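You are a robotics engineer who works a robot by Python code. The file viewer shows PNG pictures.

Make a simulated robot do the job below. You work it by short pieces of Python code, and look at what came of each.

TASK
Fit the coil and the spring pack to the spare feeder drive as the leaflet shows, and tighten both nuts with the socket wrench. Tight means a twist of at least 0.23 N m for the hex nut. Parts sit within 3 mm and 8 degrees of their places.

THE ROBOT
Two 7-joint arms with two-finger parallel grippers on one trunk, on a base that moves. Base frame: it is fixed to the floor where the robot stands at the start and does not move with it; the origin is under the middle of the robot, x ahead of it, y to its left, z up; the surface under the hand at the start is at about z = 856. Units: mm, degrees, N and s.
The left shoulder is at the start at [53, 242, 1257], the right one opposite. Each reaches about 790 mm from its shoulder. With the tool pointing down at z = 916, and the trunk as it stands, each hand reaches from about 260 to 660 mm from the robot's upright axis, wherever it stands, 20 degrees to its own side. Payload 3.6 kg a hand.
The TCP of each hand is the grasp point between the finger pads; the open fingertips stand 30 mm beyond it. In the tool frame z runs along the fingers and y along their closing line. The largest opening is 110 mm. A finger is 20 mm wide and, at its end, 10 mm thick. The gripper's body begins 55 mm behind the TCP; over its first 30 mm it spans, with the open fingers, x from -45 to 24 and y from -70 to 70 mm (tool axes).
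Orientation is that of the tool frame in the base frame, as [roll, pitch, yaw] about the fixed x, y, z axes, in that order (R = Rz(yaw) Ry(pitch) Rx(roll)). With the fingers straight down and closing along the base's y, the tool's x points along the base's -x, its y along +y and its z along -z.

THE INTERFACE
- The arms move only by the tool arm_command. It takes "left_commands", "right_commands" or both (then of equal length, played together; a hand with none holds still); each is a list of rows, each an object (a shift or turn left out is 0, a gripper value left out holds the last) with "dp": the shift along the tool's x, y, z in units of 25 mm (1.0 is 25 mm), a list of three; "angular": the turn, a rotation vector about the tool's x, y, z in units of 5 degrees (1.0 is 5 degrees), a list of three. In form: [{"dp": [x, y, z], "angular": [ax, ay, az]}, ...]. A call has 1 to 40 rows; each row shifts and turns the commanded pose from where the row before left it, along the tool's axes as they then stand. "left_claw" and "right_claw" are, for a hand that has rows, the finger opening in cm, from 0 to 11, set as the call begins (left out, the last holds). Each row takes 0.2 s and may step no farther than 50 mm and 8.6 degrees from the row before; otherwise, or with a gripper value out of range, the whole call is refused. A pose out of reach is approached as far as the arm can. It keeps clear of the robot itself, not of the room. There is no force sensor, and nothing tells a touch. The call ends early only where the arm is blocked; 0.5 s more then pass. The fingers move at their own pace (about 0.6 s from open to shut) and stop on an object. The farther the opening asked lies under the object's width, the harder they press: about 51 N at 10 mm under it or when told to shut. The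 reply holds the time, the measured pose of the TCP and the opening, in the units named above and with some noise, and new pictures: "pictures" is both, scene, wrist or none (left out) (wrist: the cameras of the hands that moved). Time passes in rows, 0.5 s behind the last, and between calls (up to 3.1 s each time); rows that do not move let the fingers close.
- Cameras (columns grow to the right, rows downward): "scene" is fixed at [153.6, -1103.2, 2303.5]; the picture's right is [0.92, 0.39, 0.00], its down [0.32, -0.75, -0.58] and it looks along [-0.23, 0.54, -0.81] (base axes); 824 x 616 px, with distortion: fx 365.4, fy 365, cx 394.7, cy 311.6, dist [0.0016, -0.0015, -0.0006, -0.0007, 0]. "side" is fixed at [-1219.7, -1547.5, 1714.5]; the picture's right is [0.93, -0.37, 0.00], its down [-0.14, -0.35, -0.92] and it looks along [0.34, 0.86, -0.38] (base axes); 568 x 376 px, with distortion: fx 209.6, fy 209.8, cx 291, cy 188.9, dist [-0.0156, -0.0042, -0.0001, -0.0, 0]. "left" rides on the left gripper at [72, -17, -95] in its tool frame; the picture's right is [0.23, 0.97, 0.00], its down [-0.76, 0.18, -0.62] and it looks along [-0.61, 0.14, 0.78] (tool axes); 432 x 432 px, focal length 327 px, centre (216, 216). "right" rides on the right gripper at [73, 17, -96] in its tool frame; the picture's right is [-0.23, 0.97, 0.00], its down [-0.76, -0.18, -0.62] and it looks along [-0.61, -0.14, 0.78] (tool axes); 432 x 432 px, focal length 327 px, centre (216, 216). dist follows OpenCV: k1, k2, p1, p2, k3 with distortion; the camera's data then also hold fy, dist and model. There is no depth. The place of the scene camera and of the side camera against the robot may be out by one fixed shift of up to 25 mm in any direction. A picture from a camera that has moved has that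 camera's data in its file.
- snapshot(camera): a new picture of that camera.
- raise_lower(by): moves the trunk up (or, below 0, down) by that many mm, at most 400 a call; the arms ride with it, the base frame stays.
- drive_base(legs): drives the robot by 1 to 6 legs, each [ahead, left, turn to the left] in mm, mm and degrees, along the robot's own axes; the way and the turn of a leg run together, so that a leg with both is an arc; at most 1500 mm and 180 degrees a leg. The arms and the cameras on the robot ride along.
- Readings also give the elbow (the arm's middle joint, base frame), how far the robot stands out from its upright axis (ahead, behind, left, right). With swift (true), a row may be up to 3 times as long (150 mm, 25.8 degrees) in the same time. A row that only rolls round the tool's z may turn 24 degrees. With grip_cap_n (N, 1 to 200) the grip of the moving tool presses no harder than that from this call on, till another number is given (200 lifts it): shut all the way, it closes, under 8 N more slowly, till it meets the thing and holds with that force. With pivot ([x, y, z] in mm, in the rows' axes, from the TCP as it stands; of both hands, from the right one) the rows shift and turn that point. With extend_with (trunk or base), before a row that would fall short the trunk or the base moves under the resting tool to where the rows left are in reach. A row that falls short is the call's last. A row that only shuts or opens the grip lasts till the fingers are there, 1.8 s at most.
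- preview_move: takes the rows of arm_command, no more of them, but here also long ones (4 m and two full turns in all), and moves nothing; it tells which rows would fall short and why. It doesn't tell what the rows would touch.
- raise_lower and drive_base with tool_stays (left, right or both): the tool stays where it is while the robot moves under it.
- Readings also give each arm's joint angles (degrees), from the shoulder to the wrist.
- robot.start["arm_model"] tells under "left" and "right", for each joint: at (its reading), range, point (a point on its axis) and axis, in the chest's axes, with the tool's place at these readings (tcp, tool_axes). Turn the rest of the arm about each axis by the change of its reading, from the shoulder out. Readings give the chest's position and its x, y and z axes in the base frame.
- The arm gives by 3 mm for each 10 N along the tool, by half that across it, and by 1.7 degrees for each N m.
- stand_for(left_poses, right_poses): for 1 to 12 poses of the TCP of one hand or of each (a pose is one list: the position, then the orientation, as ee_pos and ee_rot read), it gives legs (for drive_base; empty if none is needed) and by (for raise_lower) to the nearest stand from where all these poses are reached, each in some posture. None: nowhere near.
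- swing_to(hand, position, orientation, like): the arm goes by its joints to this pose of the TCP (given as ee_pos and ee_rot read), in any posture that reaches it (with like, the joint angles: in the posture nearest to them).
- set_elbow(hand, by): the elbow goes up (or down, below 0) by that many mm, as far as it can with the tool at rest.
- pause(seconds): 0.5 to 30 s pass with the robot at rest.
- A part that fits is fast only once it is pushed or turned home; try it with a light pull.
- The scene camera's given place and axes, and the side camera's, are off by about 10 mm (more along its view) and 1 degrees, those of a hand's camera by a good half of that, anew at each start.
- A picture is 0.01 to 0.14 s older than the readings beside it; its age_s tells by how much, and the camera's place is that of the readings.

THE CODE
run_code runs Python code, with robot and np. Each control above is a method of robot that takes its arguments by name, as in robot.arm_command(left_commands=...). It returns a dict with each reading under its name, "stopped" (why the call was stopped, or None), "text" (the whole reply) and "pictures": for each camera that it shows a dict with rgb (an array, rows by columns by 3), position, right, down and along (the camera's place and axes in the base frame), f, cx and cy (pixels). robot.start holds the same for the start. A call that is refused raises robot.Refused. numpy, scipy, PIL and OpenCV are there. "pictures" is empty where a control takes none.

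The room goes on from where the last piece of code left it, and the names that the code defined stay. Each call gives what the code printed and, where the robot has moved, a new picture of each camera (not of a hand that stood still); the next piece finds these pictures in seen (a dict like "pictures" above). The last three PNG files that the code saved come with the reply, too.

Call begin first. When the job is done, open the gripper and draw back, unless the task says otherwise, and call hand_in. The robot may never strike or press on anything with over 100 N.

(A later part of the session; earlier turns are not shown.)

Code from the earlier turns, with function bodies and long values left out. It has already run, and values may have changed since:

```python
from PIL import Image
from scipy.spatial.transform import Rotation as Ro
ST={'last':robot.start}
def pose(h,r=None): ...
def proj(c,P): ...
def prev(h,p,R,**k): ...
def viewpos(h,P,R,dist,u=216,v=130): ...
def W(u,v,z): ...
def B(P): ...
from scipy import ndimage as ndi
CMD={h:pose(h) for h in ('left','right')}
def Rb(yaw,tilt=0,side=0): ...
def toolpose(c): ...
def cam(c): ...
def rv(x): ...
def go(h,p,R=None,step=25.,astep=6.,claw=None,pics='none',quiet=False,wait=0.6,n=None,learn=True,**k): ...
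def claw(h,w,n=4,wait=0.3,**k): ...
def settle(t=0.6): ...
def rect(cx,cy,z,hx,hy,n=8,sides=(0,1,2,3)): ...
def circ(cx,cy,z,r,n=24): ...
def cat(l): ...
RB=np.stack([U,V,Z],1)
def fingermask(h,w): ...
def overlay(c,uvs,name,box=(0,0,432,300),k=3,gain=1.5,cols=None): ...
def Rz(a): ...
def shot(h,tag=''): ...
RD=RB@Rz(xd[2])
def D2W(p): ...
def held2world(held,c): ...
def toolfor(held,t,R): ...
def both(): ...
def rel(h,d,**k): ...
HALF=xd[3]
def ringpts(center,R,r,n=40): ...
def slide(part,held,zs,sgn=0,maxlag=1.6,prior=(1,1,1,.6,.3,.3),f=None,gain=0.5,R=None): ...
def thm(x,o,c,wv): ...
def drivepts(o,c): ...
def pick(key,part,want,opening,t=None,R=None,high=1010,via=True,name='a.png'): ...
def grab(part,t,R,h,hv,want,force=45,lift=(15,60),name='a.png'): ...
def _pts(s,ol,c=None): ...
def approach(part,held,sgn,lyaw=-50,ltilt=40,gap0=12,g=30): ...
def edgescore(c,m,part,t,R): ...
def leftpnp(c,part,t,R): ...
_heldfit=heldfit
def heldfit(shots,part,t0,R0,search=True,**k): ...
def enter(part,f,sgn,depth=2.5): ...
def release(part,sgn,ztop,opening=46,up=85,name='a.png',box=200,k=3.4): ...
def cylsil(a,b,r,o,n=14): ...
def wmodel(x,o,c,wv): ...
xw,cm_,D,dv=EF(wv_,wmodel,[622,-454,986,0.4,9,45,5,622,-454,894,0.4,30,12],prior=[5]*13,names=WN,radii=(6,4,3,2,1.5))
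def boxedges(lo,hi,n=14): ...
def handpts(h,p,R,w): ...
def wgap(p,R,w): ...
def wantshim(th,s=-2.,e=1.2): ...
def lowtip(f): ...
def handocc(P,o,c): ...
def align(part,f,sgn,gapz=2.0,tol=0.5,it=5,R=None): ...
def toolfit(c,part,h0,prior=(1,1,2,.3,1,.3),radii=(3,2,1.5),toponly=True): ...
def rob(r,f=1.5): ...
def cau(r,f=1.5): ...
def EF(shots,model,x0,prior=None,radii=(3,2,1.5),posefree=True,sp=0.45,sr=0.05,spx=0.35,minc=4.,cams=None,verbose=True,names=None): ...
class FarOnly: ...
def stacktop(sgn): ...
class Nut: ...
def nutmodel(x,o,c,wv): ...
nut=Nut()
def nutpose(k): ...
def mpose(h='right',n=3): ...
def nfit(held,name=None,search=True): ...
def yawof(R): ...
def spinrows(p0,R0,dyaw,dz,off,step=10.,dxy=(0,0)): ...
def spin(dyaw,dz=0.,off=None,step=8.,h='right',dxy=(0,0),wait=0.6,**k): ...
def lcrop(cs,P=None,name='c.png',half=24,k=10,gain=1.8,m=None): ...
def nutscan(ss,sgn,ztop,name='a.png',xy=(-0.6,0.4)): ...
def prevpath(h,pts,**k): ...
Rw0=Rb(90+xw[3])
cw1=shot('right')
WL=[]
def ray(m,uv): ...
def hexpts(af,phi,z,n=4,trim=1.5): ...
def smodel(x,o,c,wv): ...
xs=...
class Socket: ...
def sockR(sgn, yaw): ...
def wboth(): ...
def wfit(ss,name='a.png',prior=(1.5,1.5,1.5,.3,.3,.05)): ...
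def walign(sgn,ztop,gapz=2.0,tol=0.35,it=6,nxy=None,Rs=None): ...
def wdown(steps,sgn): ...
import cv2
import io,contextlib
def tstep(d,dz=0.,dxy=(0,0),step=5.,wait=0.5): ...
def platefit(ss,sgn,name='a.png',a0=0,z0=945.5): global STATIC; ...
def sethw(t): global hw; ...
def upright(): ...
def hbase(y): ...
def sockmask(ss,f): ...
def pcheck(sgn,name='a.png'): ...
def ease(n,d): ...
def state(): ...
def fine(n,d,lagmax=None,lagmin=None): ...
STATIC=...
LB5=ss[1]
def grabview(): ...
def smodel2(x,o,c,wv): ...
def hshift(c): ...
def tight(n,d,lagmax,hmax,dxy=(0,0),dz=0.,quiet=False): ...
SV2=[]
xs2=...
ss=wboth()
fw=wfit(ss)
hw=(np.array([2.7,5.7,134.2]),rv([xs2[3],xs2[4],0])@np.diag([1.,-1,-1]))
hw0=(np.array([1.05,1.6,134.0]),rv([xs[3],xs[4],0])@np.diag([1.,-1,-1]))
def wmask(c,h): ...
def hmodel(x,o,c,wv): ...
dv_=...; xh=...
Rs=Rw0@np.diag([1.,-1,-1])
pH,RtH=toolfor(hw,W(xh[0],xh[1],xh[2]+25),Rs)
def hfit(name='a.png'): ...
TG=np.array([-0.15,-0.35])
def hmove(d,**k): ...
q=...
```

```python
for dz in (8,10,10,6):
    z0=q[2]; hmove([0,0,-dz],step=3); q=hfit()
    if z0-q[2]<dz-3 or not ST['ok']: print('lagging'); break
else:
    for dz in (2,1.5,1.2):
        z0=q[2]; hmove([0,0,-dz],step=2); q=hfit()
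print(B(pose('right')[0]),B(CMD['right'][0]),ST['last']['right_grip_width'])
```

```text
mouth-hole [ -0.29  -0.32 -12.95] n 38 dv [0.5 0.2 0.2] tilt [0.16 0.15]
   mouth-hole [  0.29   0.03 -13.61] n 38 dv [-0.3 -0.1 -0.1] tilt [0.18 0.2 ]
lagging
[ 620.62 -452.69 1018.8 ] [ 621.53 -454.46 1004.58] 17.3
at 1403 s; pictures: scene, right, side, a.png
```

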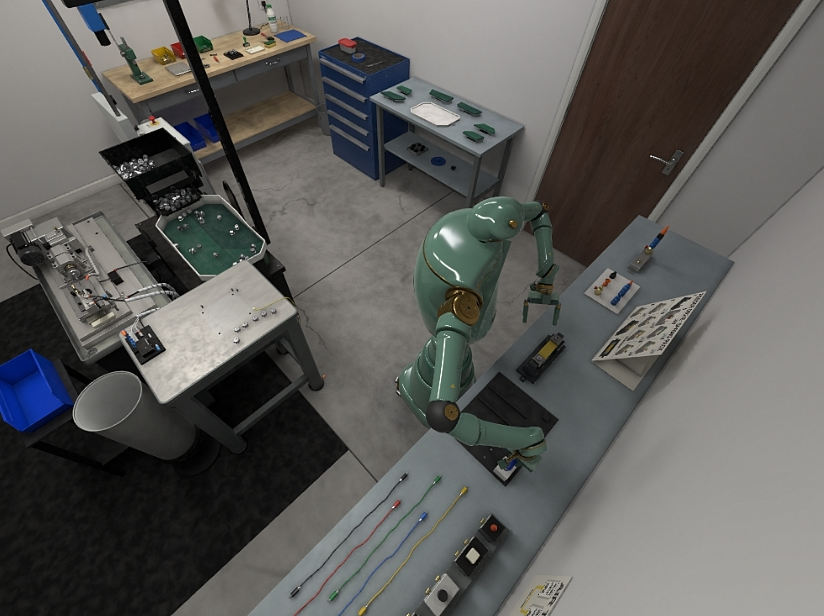

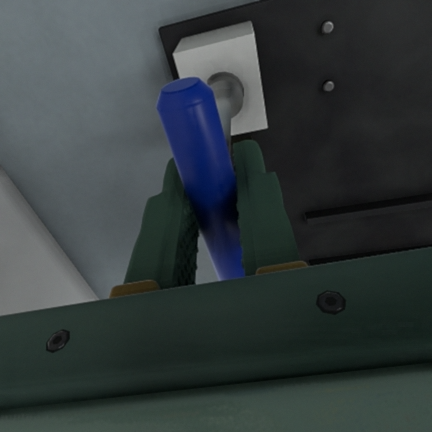

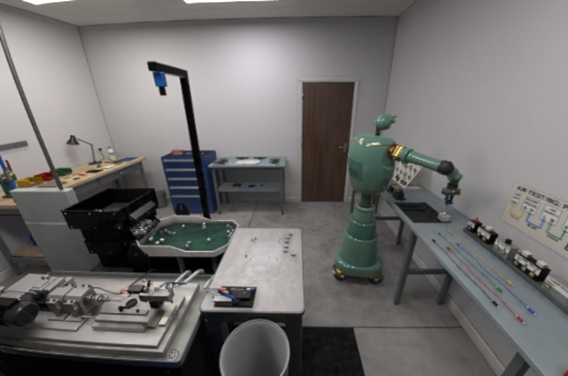

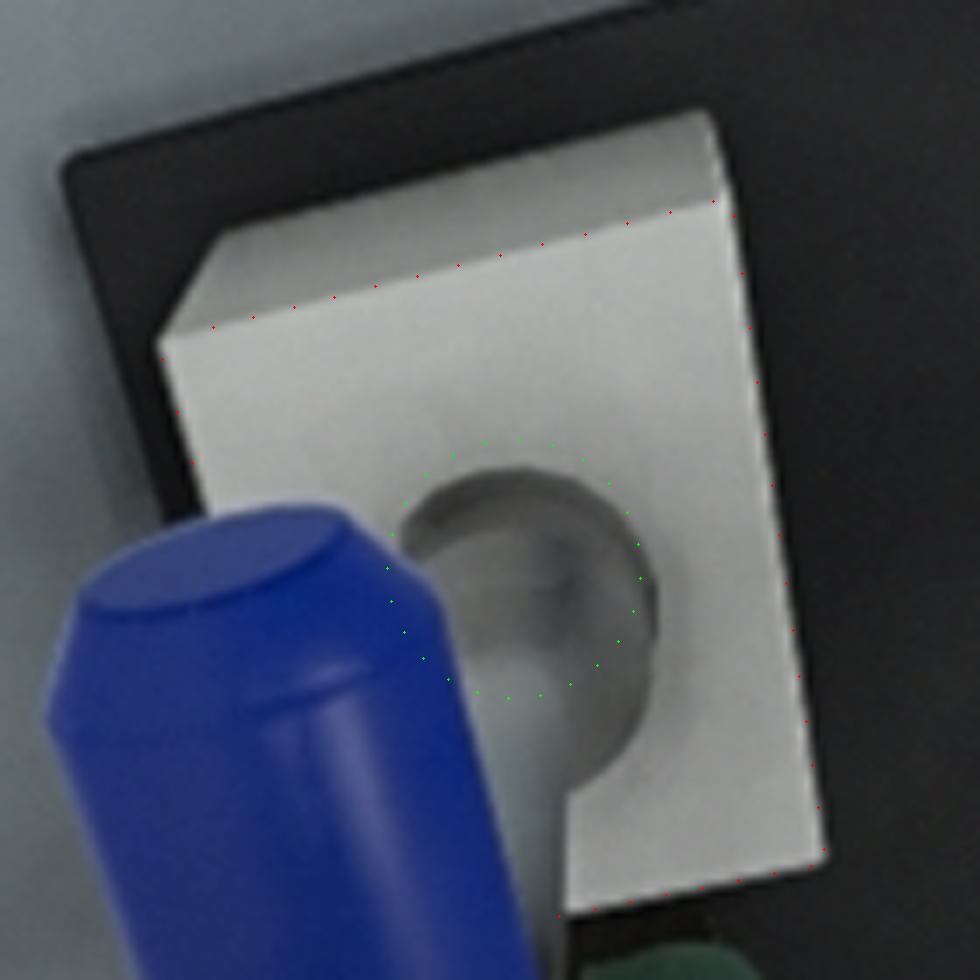

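```python
hmove([0,0,12],step=4); q=hfit(); print(B(pose('right')[0]),B(CMD['right'][0]))
TG=np.array([-0.4,-1.0])
for i in range(2):
    hmove([0.8*(TG[0]-q[0]),0.8*(TG[1]-q[1]),0],step=2); q=hfit()
    if np.abs(q[:2]-TG).max()<0.35: break
for dz in (2,2,2):
    hmove([0,0,-dz],step=2); q=hfit(); print(B(pose('right')[0]),B(CMD['right'][0]))
c=WL[-1][1]; Image.fromarray(np.clip(c['rgb'][50:100,195:245].astype(float)*5,0,255).astype(np.uint8)).resize((700,700),Image.BICUBIC).save('b.png')
```

```text
mouth-hole [  0.57  -0.22 -10.42] n 38 dv [-0.4 -0.7 -0.2] tilt [0.32 0.18]
[ 621.   -452.31 1022.  ] [ 621.53 -454.46 1016.58]
   mouth-hole [  0.34  -0.26 -10.22] n 38 dv [ 0.1 -0.   0.7] tilt [0.12 0.08]
   mouth-hole [  0.25  -0.41 -10.03] n 38 dv [0.3 0.6 0.4] tilt [-0.2  -0.02]
   mouth-hole [ -0.46  -1.11 -12.22] n 39 dv [0.5 1.  0.7] tilt [0.01 0.3 ]
[ 619.47 -454.59 1020.4 ] [ 620.16 -455.67 1014.58]
   mouth-hole [ -0.61  -1.07 -13.83] n 37 dv [-0.3 -0.9 -0.2] tilt [-0.06  0.26]
[ 618.83 -452.58 1018.5 ] [ 620.16 -455.67 1012.58]
   mouth-hole [ -1.03  -1.53 -16.46] n 37 dv [ 0.7 -0.1 -0.2] tilt [0.08 0.14]
[ 618.26 -454.56 1016.  ] [ 620.16 -455.67 1010.58]
at 1410 s; pictures: scene, side, a.png, b.png
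```

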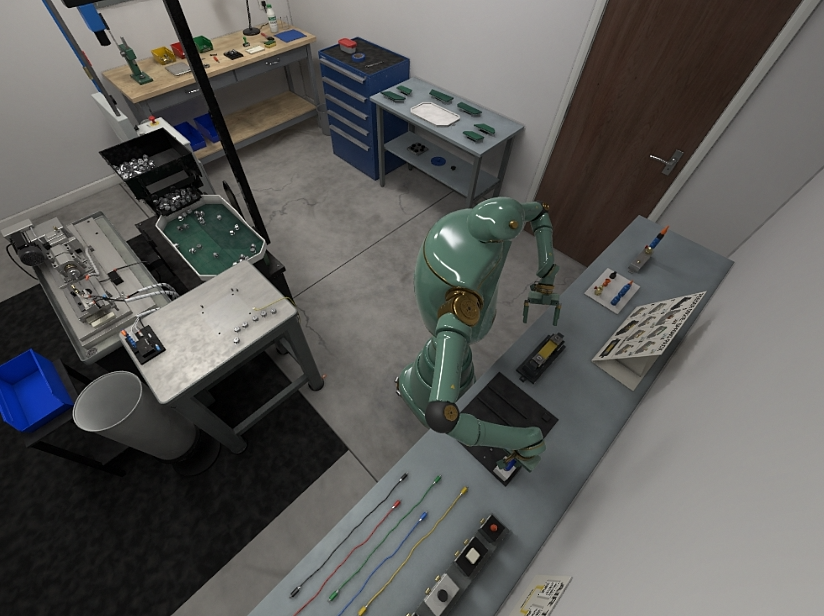

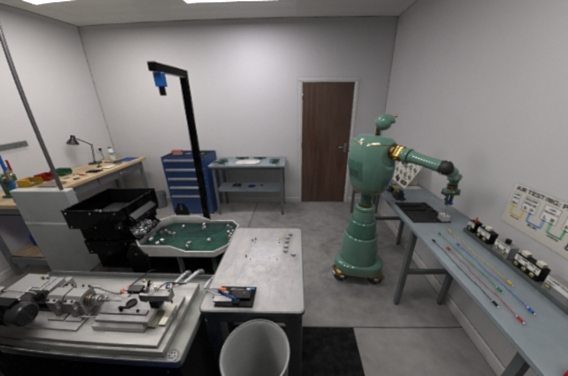

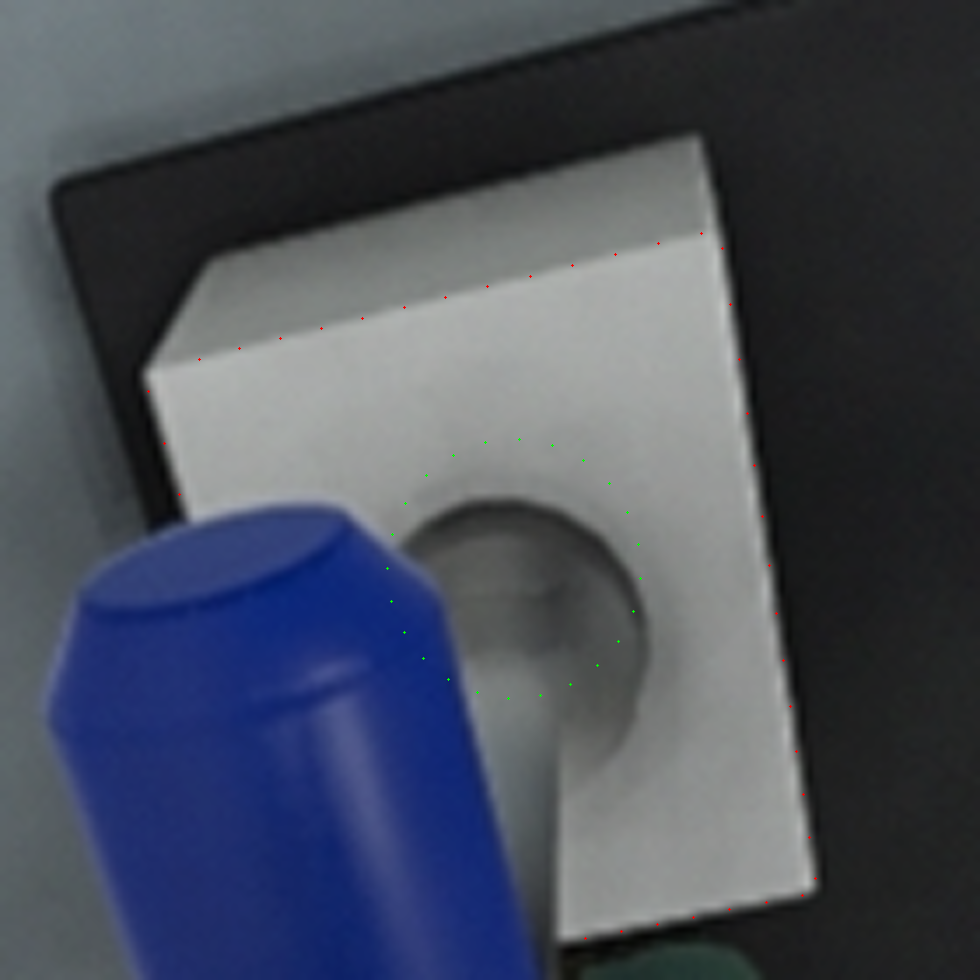

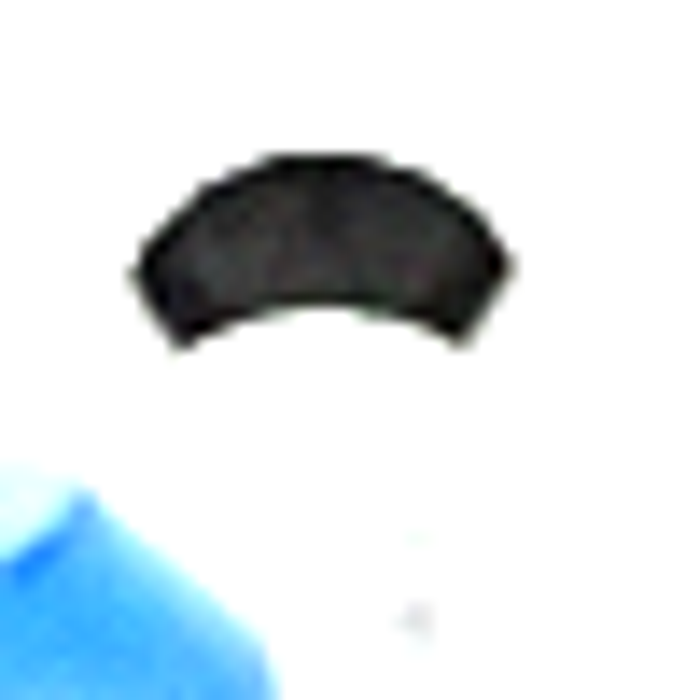

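```python
hmove([0.3,0.3,0],step=2)
while q[2]>-43:
    dz=3 if q[2]>-37 else 1.3
    hmove([0,0,-dz],step=2); q=hfit(); lagz=pose('right')[0][2]-CMD['right'][0][2]; print('      lag',round(lagz,1))
    if lagz>7.3 or not ST['ok']: break
print(B(pose('right')[0]),B(CMD['right'][0]),ST['last']['right_grip_width'])
```

```text
mouth-hole [ -0.85  -0.95 -19.82] n 31 dv [-0.8  0.1  0.5] tilt [0.35 0.17]
      lag 4.3
   mouth-hole [ -1.09  -0.93 -22.15] n 30 dv [-1.1 -0.1  0.5] tilt [0.25 0.31]
      lag 5.0
   mouth-hole [ -1.29  -0.8  -25.68] n 31 dv [-0.7 -0.3  0.5] tilt [ 0.23 -0.07]
      lag 4.4
   mouth-hole [ -1.79  -0.7  -28.56] n 30 dv [ 0.  -0.7 -0.1] tilt [0.49 0.11]
      lag 4.8
   mouth-hole [ -1.88  -0.73 -30.54] n 31 dv [ 0.5 -0.1 -0.9] tilt [0.3  0.05]
      lag 7.5
[ 618.51 -453.37 1003.1 ] [ 620.46 -455.37  995.58] 17.3
at 1417 s; pictures: scene, right, side, a.png
```

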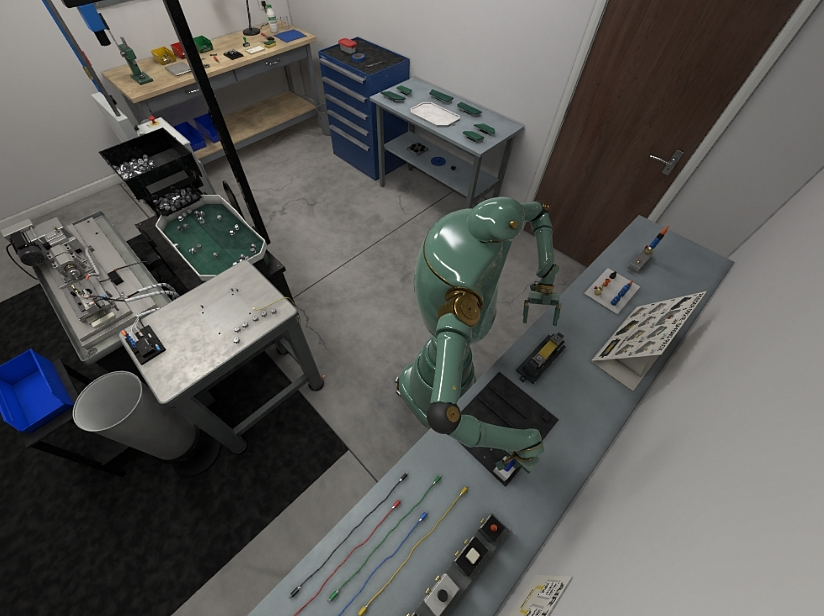

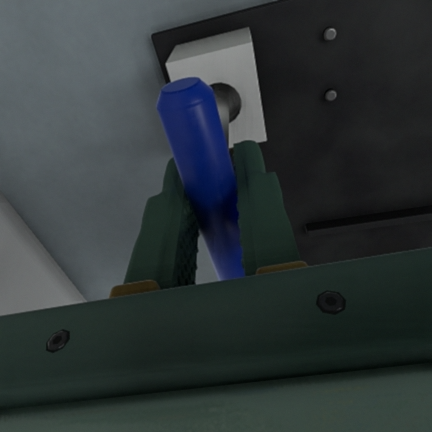

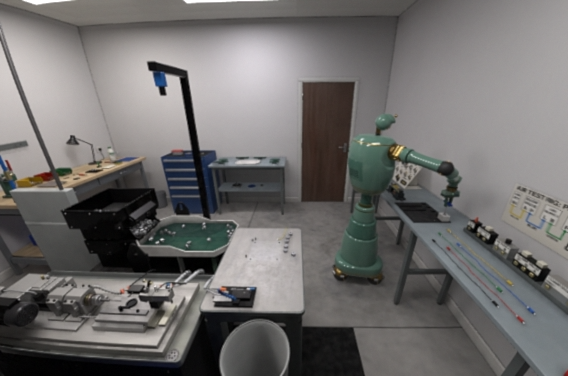

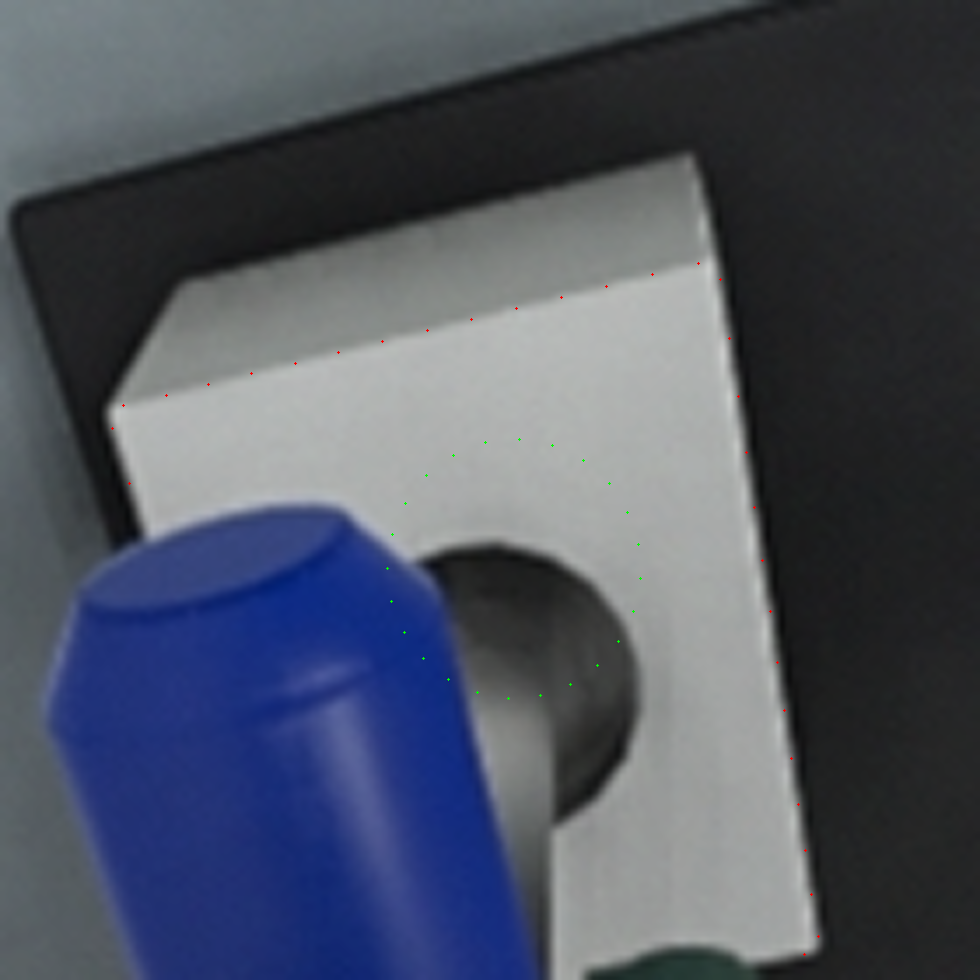

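```python
hmove([1.2,0,0],step=2); q=hfit()
n=0
while q[2]>-43.2 and n<10:
    n+=1; dz=2.5 if q[2]>-38 else 1.3
    hmove([0.4*(-0.4-q[0]),0.4*(-0.9-q[1]),-dz],step=2); q=hfit(); lagz=xh[2]+q[2]+134.1-CMD['right'][0][2]; print('      lag',round(lagz,1))
    if lagz>7.0 or not ST['ok']: break
print(B(pose('right')[0]),B(CMD['right'][0]),ST['last']['right_grip_width'])
```

```text
mouth-hole [ -1.93  -0.66 -31.83] n 30 dv [-0.   0.6  0.4] tilt [ 0.54 -0.06]
   mouth-hole [ -1.04  -0.56 -34.15] n 33 dv [-0.8 -0.   0.4] tilt [ 0.3  -0.06]
      lag 5.0
   mouth-hole [ -0.25  -0.58 -37.17] n 38 dv [-0.8 -0.8  0.5] tilt [0.21 0.01]
      lag 4.5
   mouth-hole [ -0.14  -0.69 -39.15] n 38 dv [-0.1 -0.1  0.7] tilt [0.28 0.02]
      lag 5.0
   mouth-hole [ -0.17  -0.56 -40.44] n 38 dv [-0.3  0.3  0.8] tilt [0.19 0.12]
      lag 5.1
   mouth-hole [ -0.44  -1.02 -41.7 ] n 38 dv [-0.1 -0.1 -0.4] tilt [ 0.25 -0.06]
      lag 5.1
   mouth-hole [ -0.48  -1.13 -41.73] n 39 dv [-0.1 -0.1 -0.3] tilt [0.33 0.03]
      lag 6.4
   mouth-hole [ -0.46  -1.14 -41.68] n 38 dv [-0.1 -0.1 -0.3] tilt [0.33 0.04]
      lag 7.7
[ 621.42 -453.55  990.7 ] [ 622.32 -455.81  982.88] 17.3
at 1426 s; pictures: scene, right, side, a.png
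```

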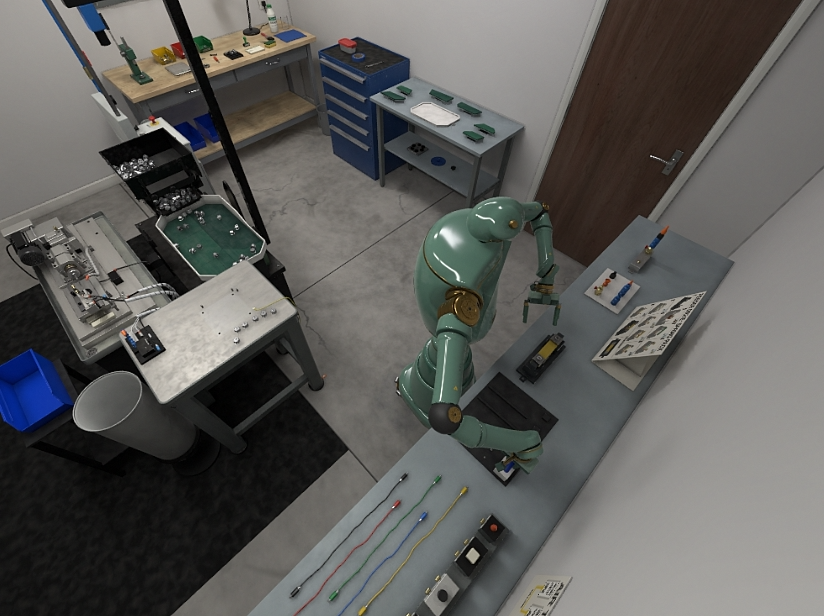

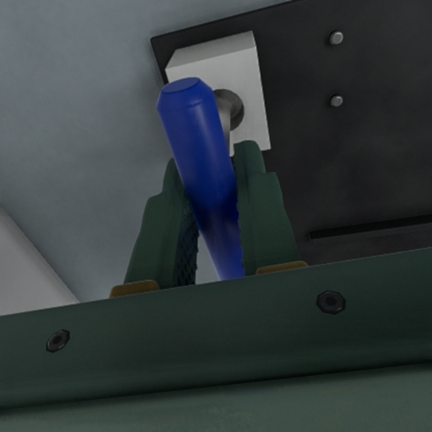

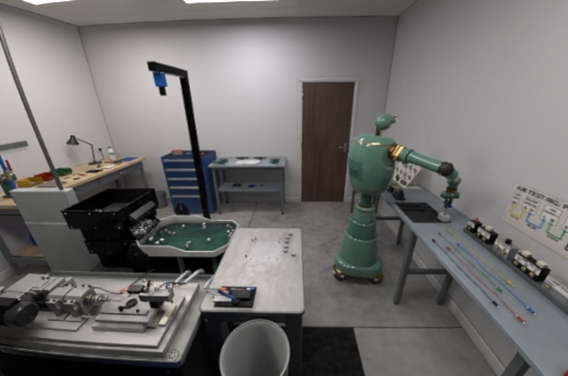

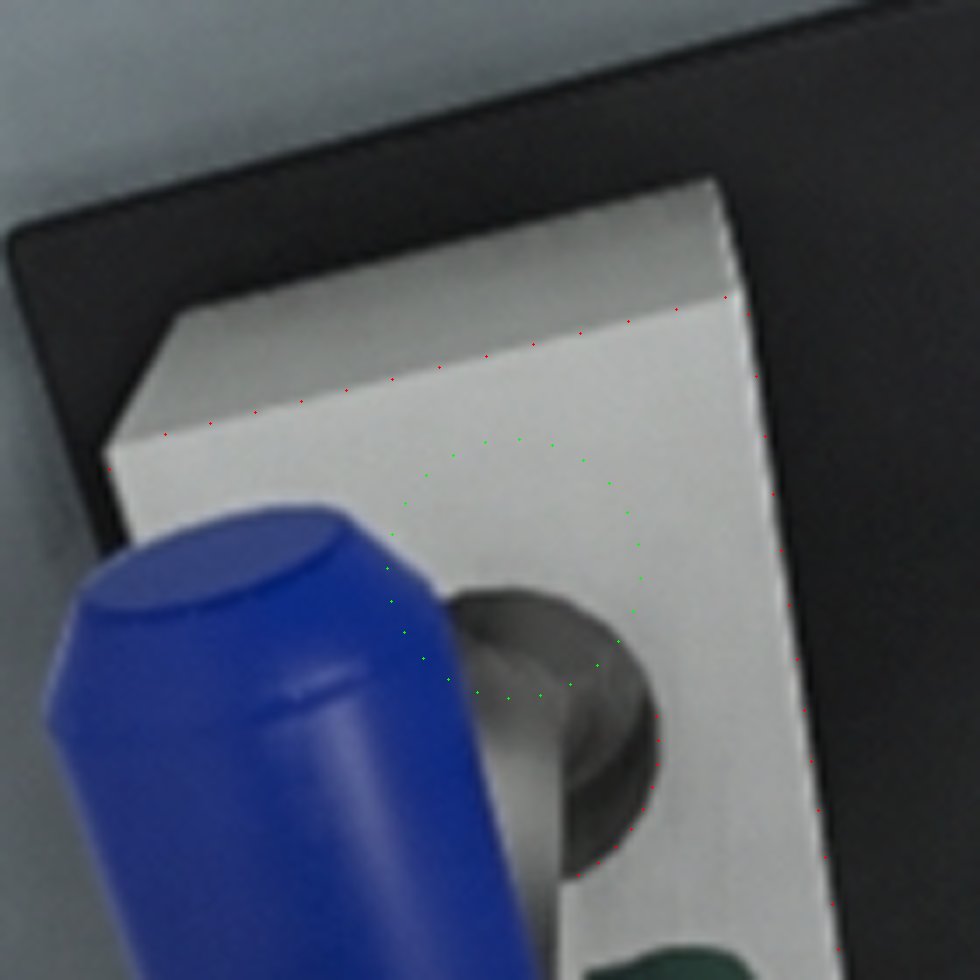

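```python
hmove([0,0,2.3],step=2); q=hfit(None)
claw('right',45,n=5,grip_cap_n=200)
c1=shot('right')
hmove([0,0,45],step=7); c2=shot('right')
go('right',W(xw[0],xw[1],1068),Rw0,step=15); c3=shot('right')
Image.fromarray(np.hstack([c1['rgb'],c2['rgb'],cw1['rgb'],c3['rgb']])).save('a.png')
```

```text
mouth-hole [ -0.42  -1.12 -41.7 ] n 39 dv [-0.1 -0.1 -0.3] tilt [0.33 0.03]
right width 44.6 None
right B [ 620.22 -452.53 1072.5 ] err [-0.26  2.5   4.5 ] rerr [-0.    0.4   0.07] w 44.6 q [66, 85, -80, 106, 111, -90, -20]
at 1433 s; pictures: scene, right, side, a.png
```

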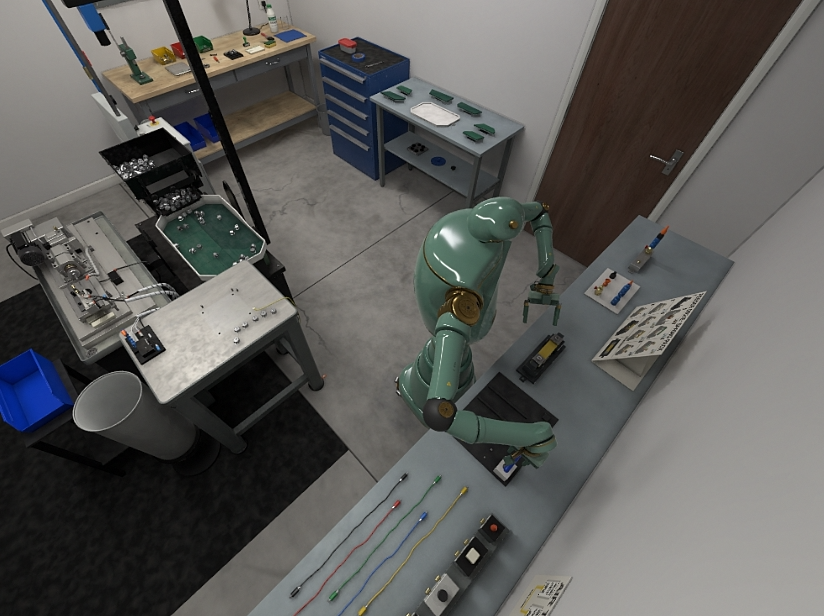

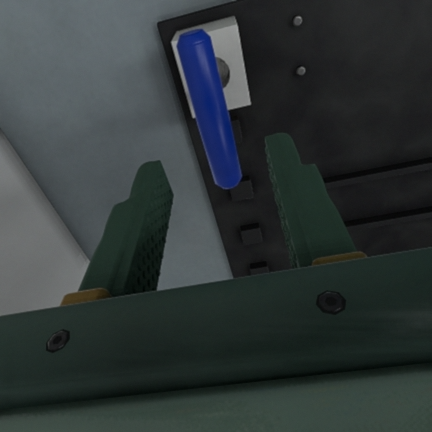

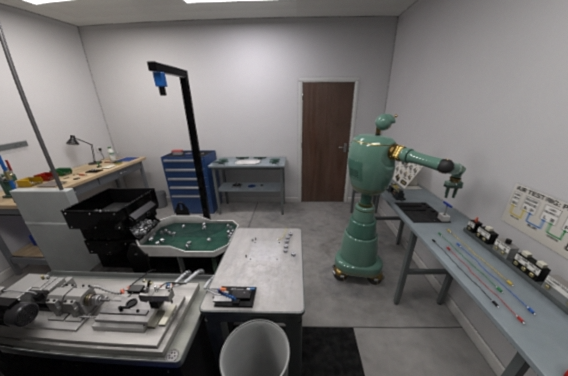

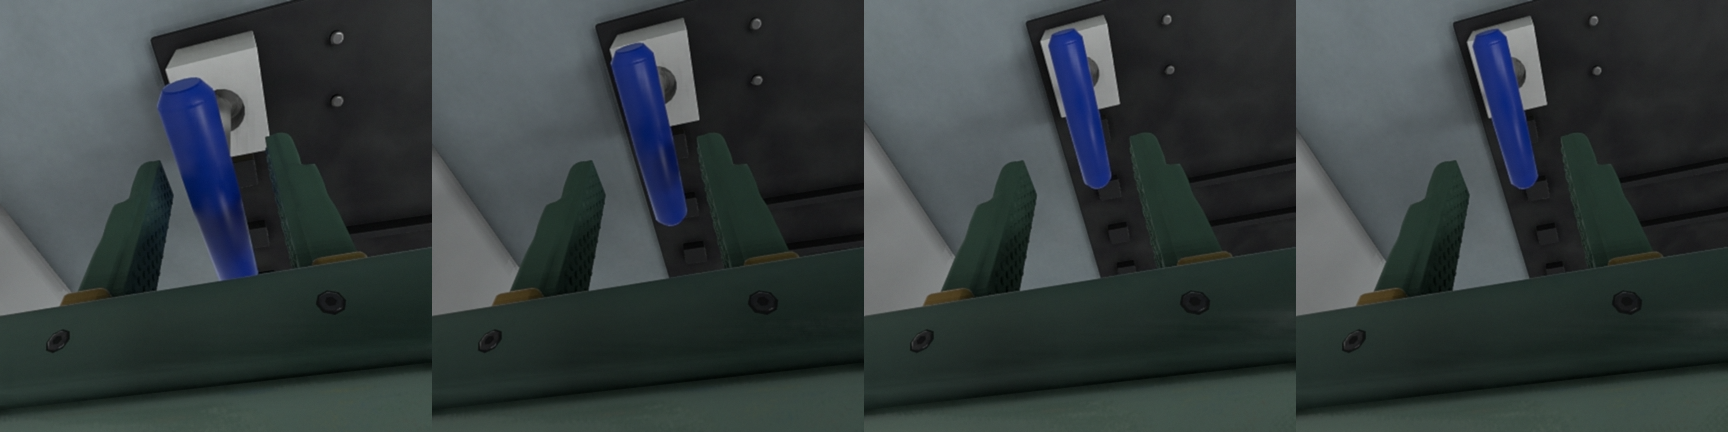

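```python
go('right',W(570,-220,1070),Rw0,step=25,claw=9.0,wait=0,quiet=True)
go('right',D2W([0,-HALF,1060]),Rb(90.4),step=25,quiet=True,wait=0)
FIN={}
for sgn,aexp in ((-1,43.6),(1,8.8)):
    go('right',D2W([0,sgn*HALF,1012]),Rb(90.4),step=20,claw=6.0)
    if sgn>0: pass
    ss=both(); idx=-1 if sgn<0 else -2; keep=STATIC[idx]; STATIC[idx]=(nut,keep[1]-[0,0,500],keep[2],False)
    fn=_heldfit(ss,nut,np.r_[keep[1][:2],953.2],RD@Rz(aexp),prior=(1,1,1,.2,.2,3),name='a.png' if sgn<0 else 'b.png',box=140,k=5,radii=(3,2,1.5,1.2))
    an=np.degrees(Ro.from_matrix(RD.T@fn['R']).as_rotvec())[2]; STATIC[idx]=(nut,fn['t'],RD@Rz(an),True)
    i=8 if sgn>0 else 9; a0=np.degrees(Ro.from_matrix(RD.T@STATIC[i][2]).as_rotvec())[2]
    fp=platefit(ss,sgn,a0=a0,z0=945.3,name=None); FIN[sgn]=(ss,fn,fp); print('expected nut angle',aexp)
    if sgn<0:
        go('right',D2W([0,-HALF,1040]),Rb(90.4),step=20,quiet=True,wait=0)
        go('left',CMD['left'][0]+RD@np.array([0,2*HALF-10,0]),step=20,quiet=True)
```

```text
right B [ 457.76  -31.66 1016.8 ] err [0.04 2.25 4.8 ] rerr [-0.   0.4  0.2] w 60.3 q [72, 18, -95, 101, 100, -100, 48]
part [ -0.44 -67.37 953.31] rot [-0.05 -0.07 45.04] n [157, 270] dv [[0.2, 1.2, -0.5], [0.4, -0.0, -0.3]]
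part [ -0.12 -66.96 945.27] rot [-0.11  0.02 -4.41] n [167, 257] dv [[0.0, 1.0, 0.1], [0.6, -0.1, -0.4]]
expected nut angle 43.6
right B [ 455.08  104.41 1017.3 ] err [-1.61  2.57  5.3 ] rerr [-0.1  0.4  0.2] w 60.3 q [72, -8, -92, 65, 102, -100, 38]
part [ -0.16  68.14 953.09] rot [-0.1  -0.1  11.07] n [132, 267] dv [[-0.4, 0.7, 0.0], [-0.2, 0.0, 0.8]]
part [ -0.71  67.63 945.1 ] rot [ 0.02 -0.04 -4.66] n [141, 246] dv [[-0.5, 0.6, 0.2], [-0.3, 0.2, 0.8]]
expected nut angle 8.8
at 1445 s; pictures: scene, right, left, side, a.png, b.png
```

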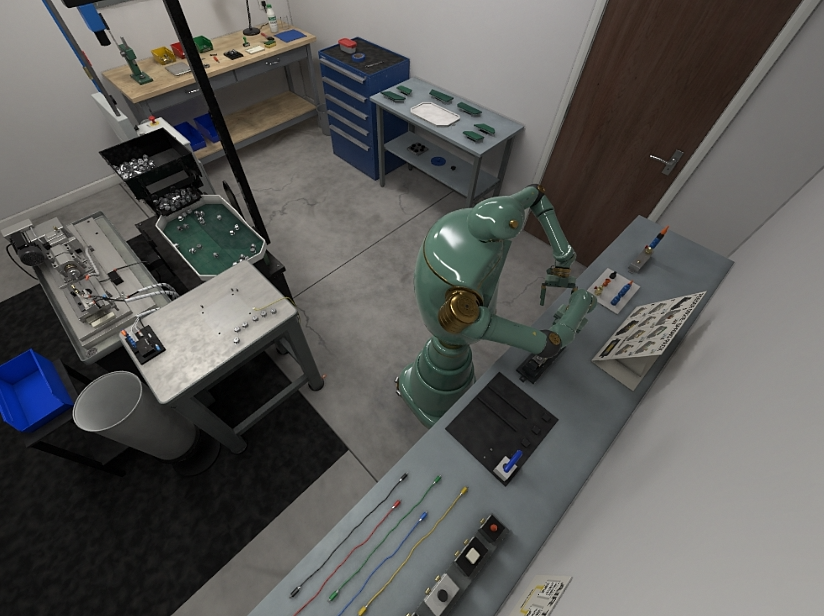

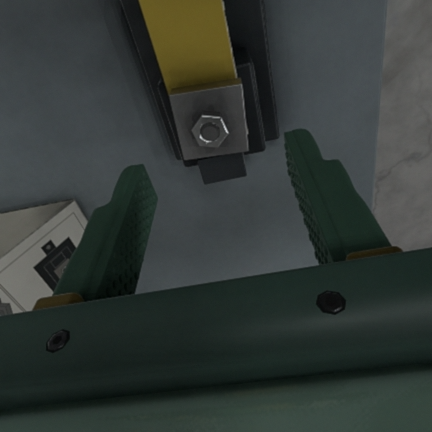

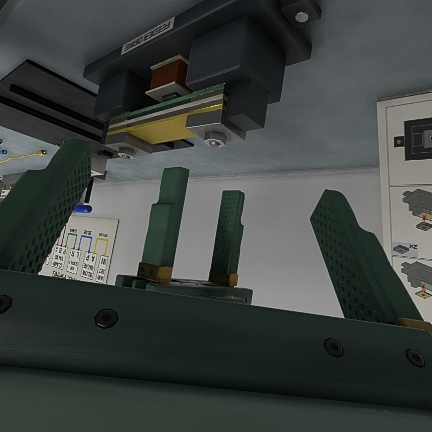

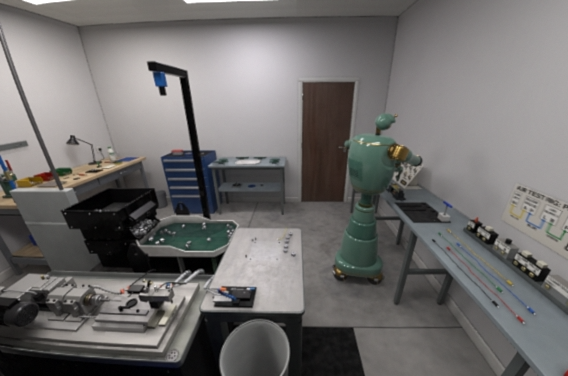

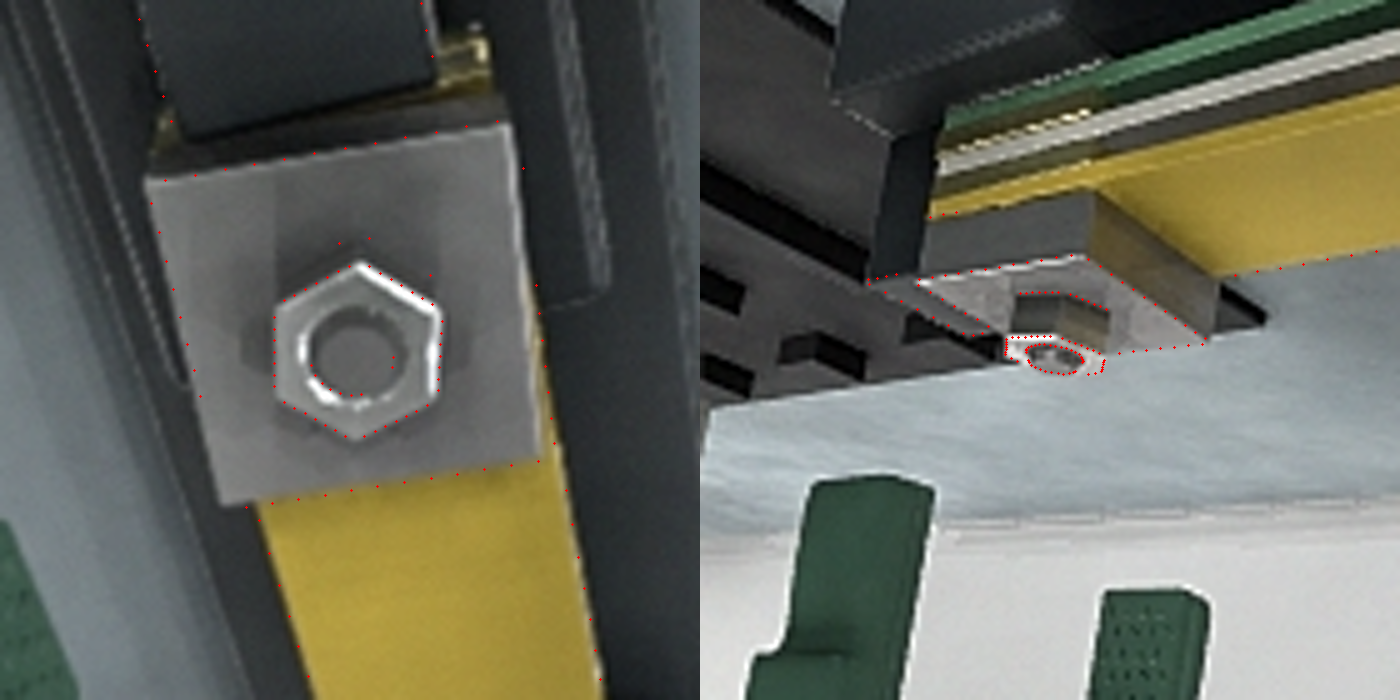

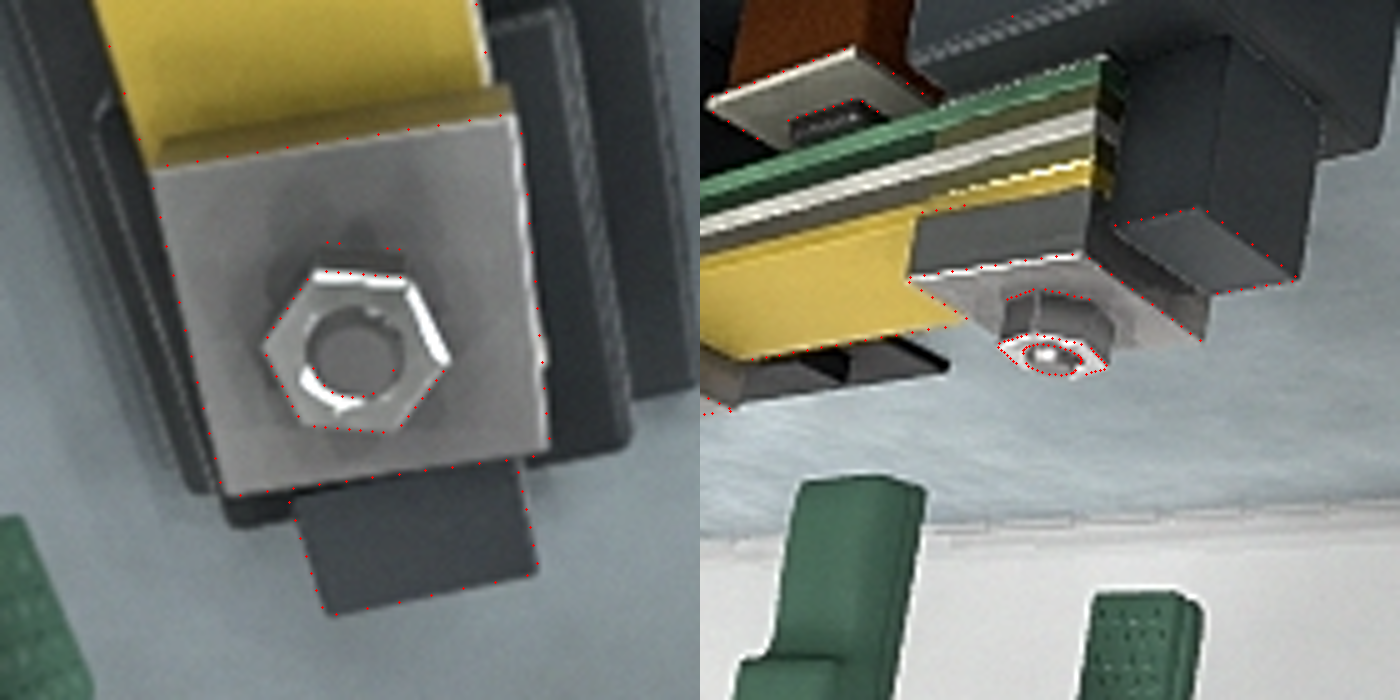

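```python
def nutang(sgn,n=3):
    idx=-1 if sgn<0 else -2; keep=STATIC[idx]; STATIC[idx]=(nut,keep[1]-[0,0,500],keep[2],False); A=[]
    for i in range(n):
        s=both()
        with contextlib.redirect_stdout(io.StringIO()): fn=_heldfit(s,nut,keep[1],keep[2],prior=(1,1,1,.2,.2,3),name=None,radii=(2,1.5,1.2))
        A.append(np.degrees(Ro.from_matrix(RD.T@fn['R']).as_rotvec())[2]); settle(0.5)
    STATIC[idx]=keep; return np.round(A,2),s
a1,s1=nutang(1); robot.pause(seconds=30); settle(30); a2,s2=nutang(1); print(a1,a2)
def crop(c,P,half=22,k=11,gain=1.8):
    u,v=proj(cam(c),P); x0=int(round(u-half)); y0=int(round(v-half))
    return np.array(Image.fromarray(np.clip(c['rgb'][y0:y0+2*half,x0:x0+2*half].astype(float)*gain,0,255).astype(np.uint8)).resize((2*half*k,2*half*k),Image.BICUBIC))
P=D2W([0,HALF,951])
Image.fromarray(np.hstack([crop(LB5,P),crop(s1[1],P),crop(s2[1],P)])).save('a.png')
d=np.abs(s1[0]['rgb'].astype(float)-s2[0]['rgb'].astype(float))[105:160,185:240]; print('diff right',d.mean(),d.max())
```

```text
[11.21 11.13 11.19] [11.07 11.   11.04]
diff right 4.995482093663912 36.0
at 1508 s; pictures: scene, side, a.png
```

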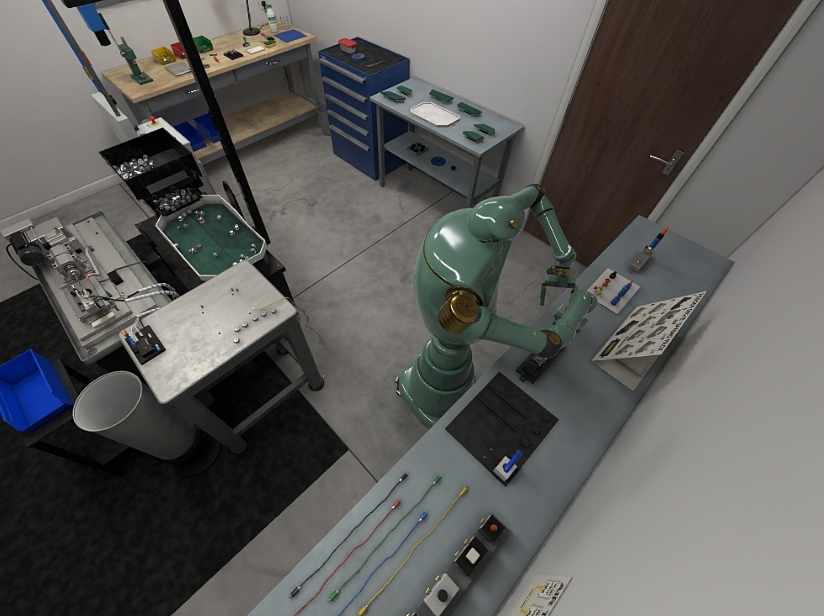

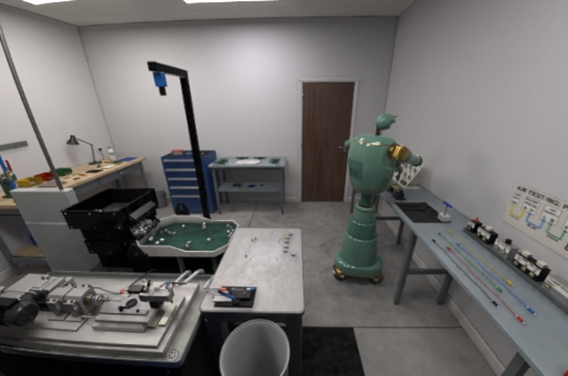

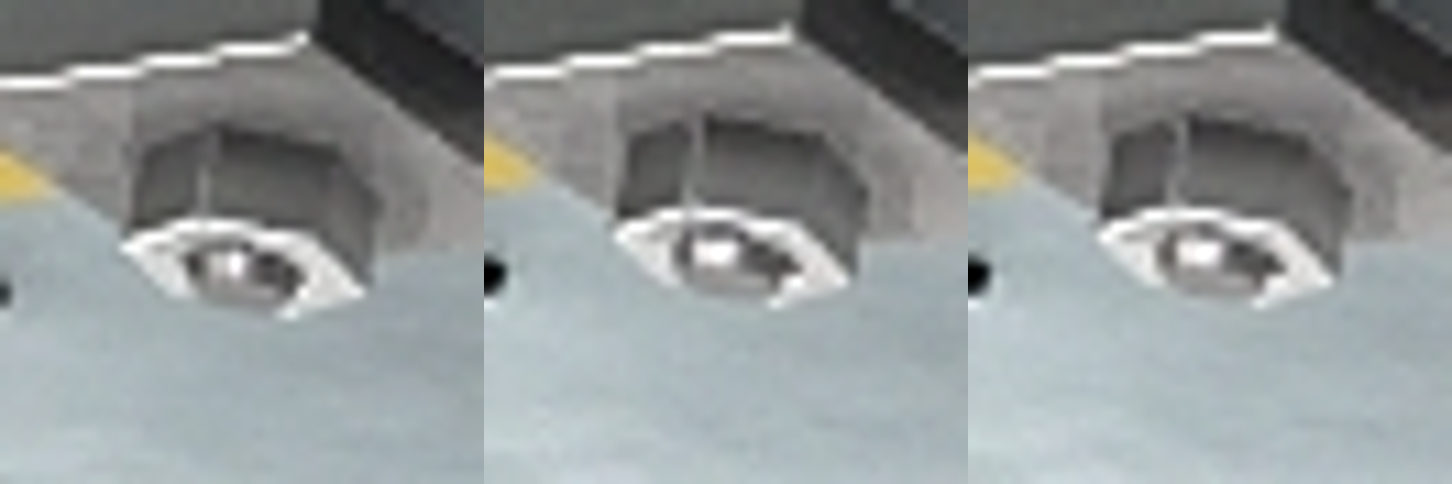

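```python
go('right',D2W([0,HALF,1090]),Rb(90.4),step=20,quiet=True,wait=0,claw=11.0)
go('right',W(545,-230,1130),Rb(90.4),step=25)
cl=shot('left')
Rl=Rb(-28,42); pl3=viewpos('left',D2W([0,0,922]),Rl,265.,u=216,v=105); print(B(pl3))
r=prev('left',pl3,Rl)
if 'every row' in r['text']:
    go('left',pl3,Rl,step=20); cl2=shot('left')
    im=np.clip(cl2['rgb'][10:210,60:380].astype(float)*1.7,0,255).astype(np.uint8)[::-1,::-1]
    Image.fromarray(im).resize((1600,1000),Image.BICUBIC).save('a.png')
```

```text
right B [ 541.83 -227.15 1134.6 ] err [-3.17  2.85  4.6 ] rerr [-0.1  0.4  0.1] w 109.8 q [83, 57, -86, 122, 119, -109, 33]
[ 368.03   77.94 1027.88]
every row is in reach
left B [ 367.53   79.31 1027.9 ] err [-0.5   1.37  0.02] rerr [ 0.18  0.02 -0.17] w 109.9 q [41, 56, -79, 134, 41, -58, 50]
at 1516 s; pictures: scene, right, left, side, a.png
```

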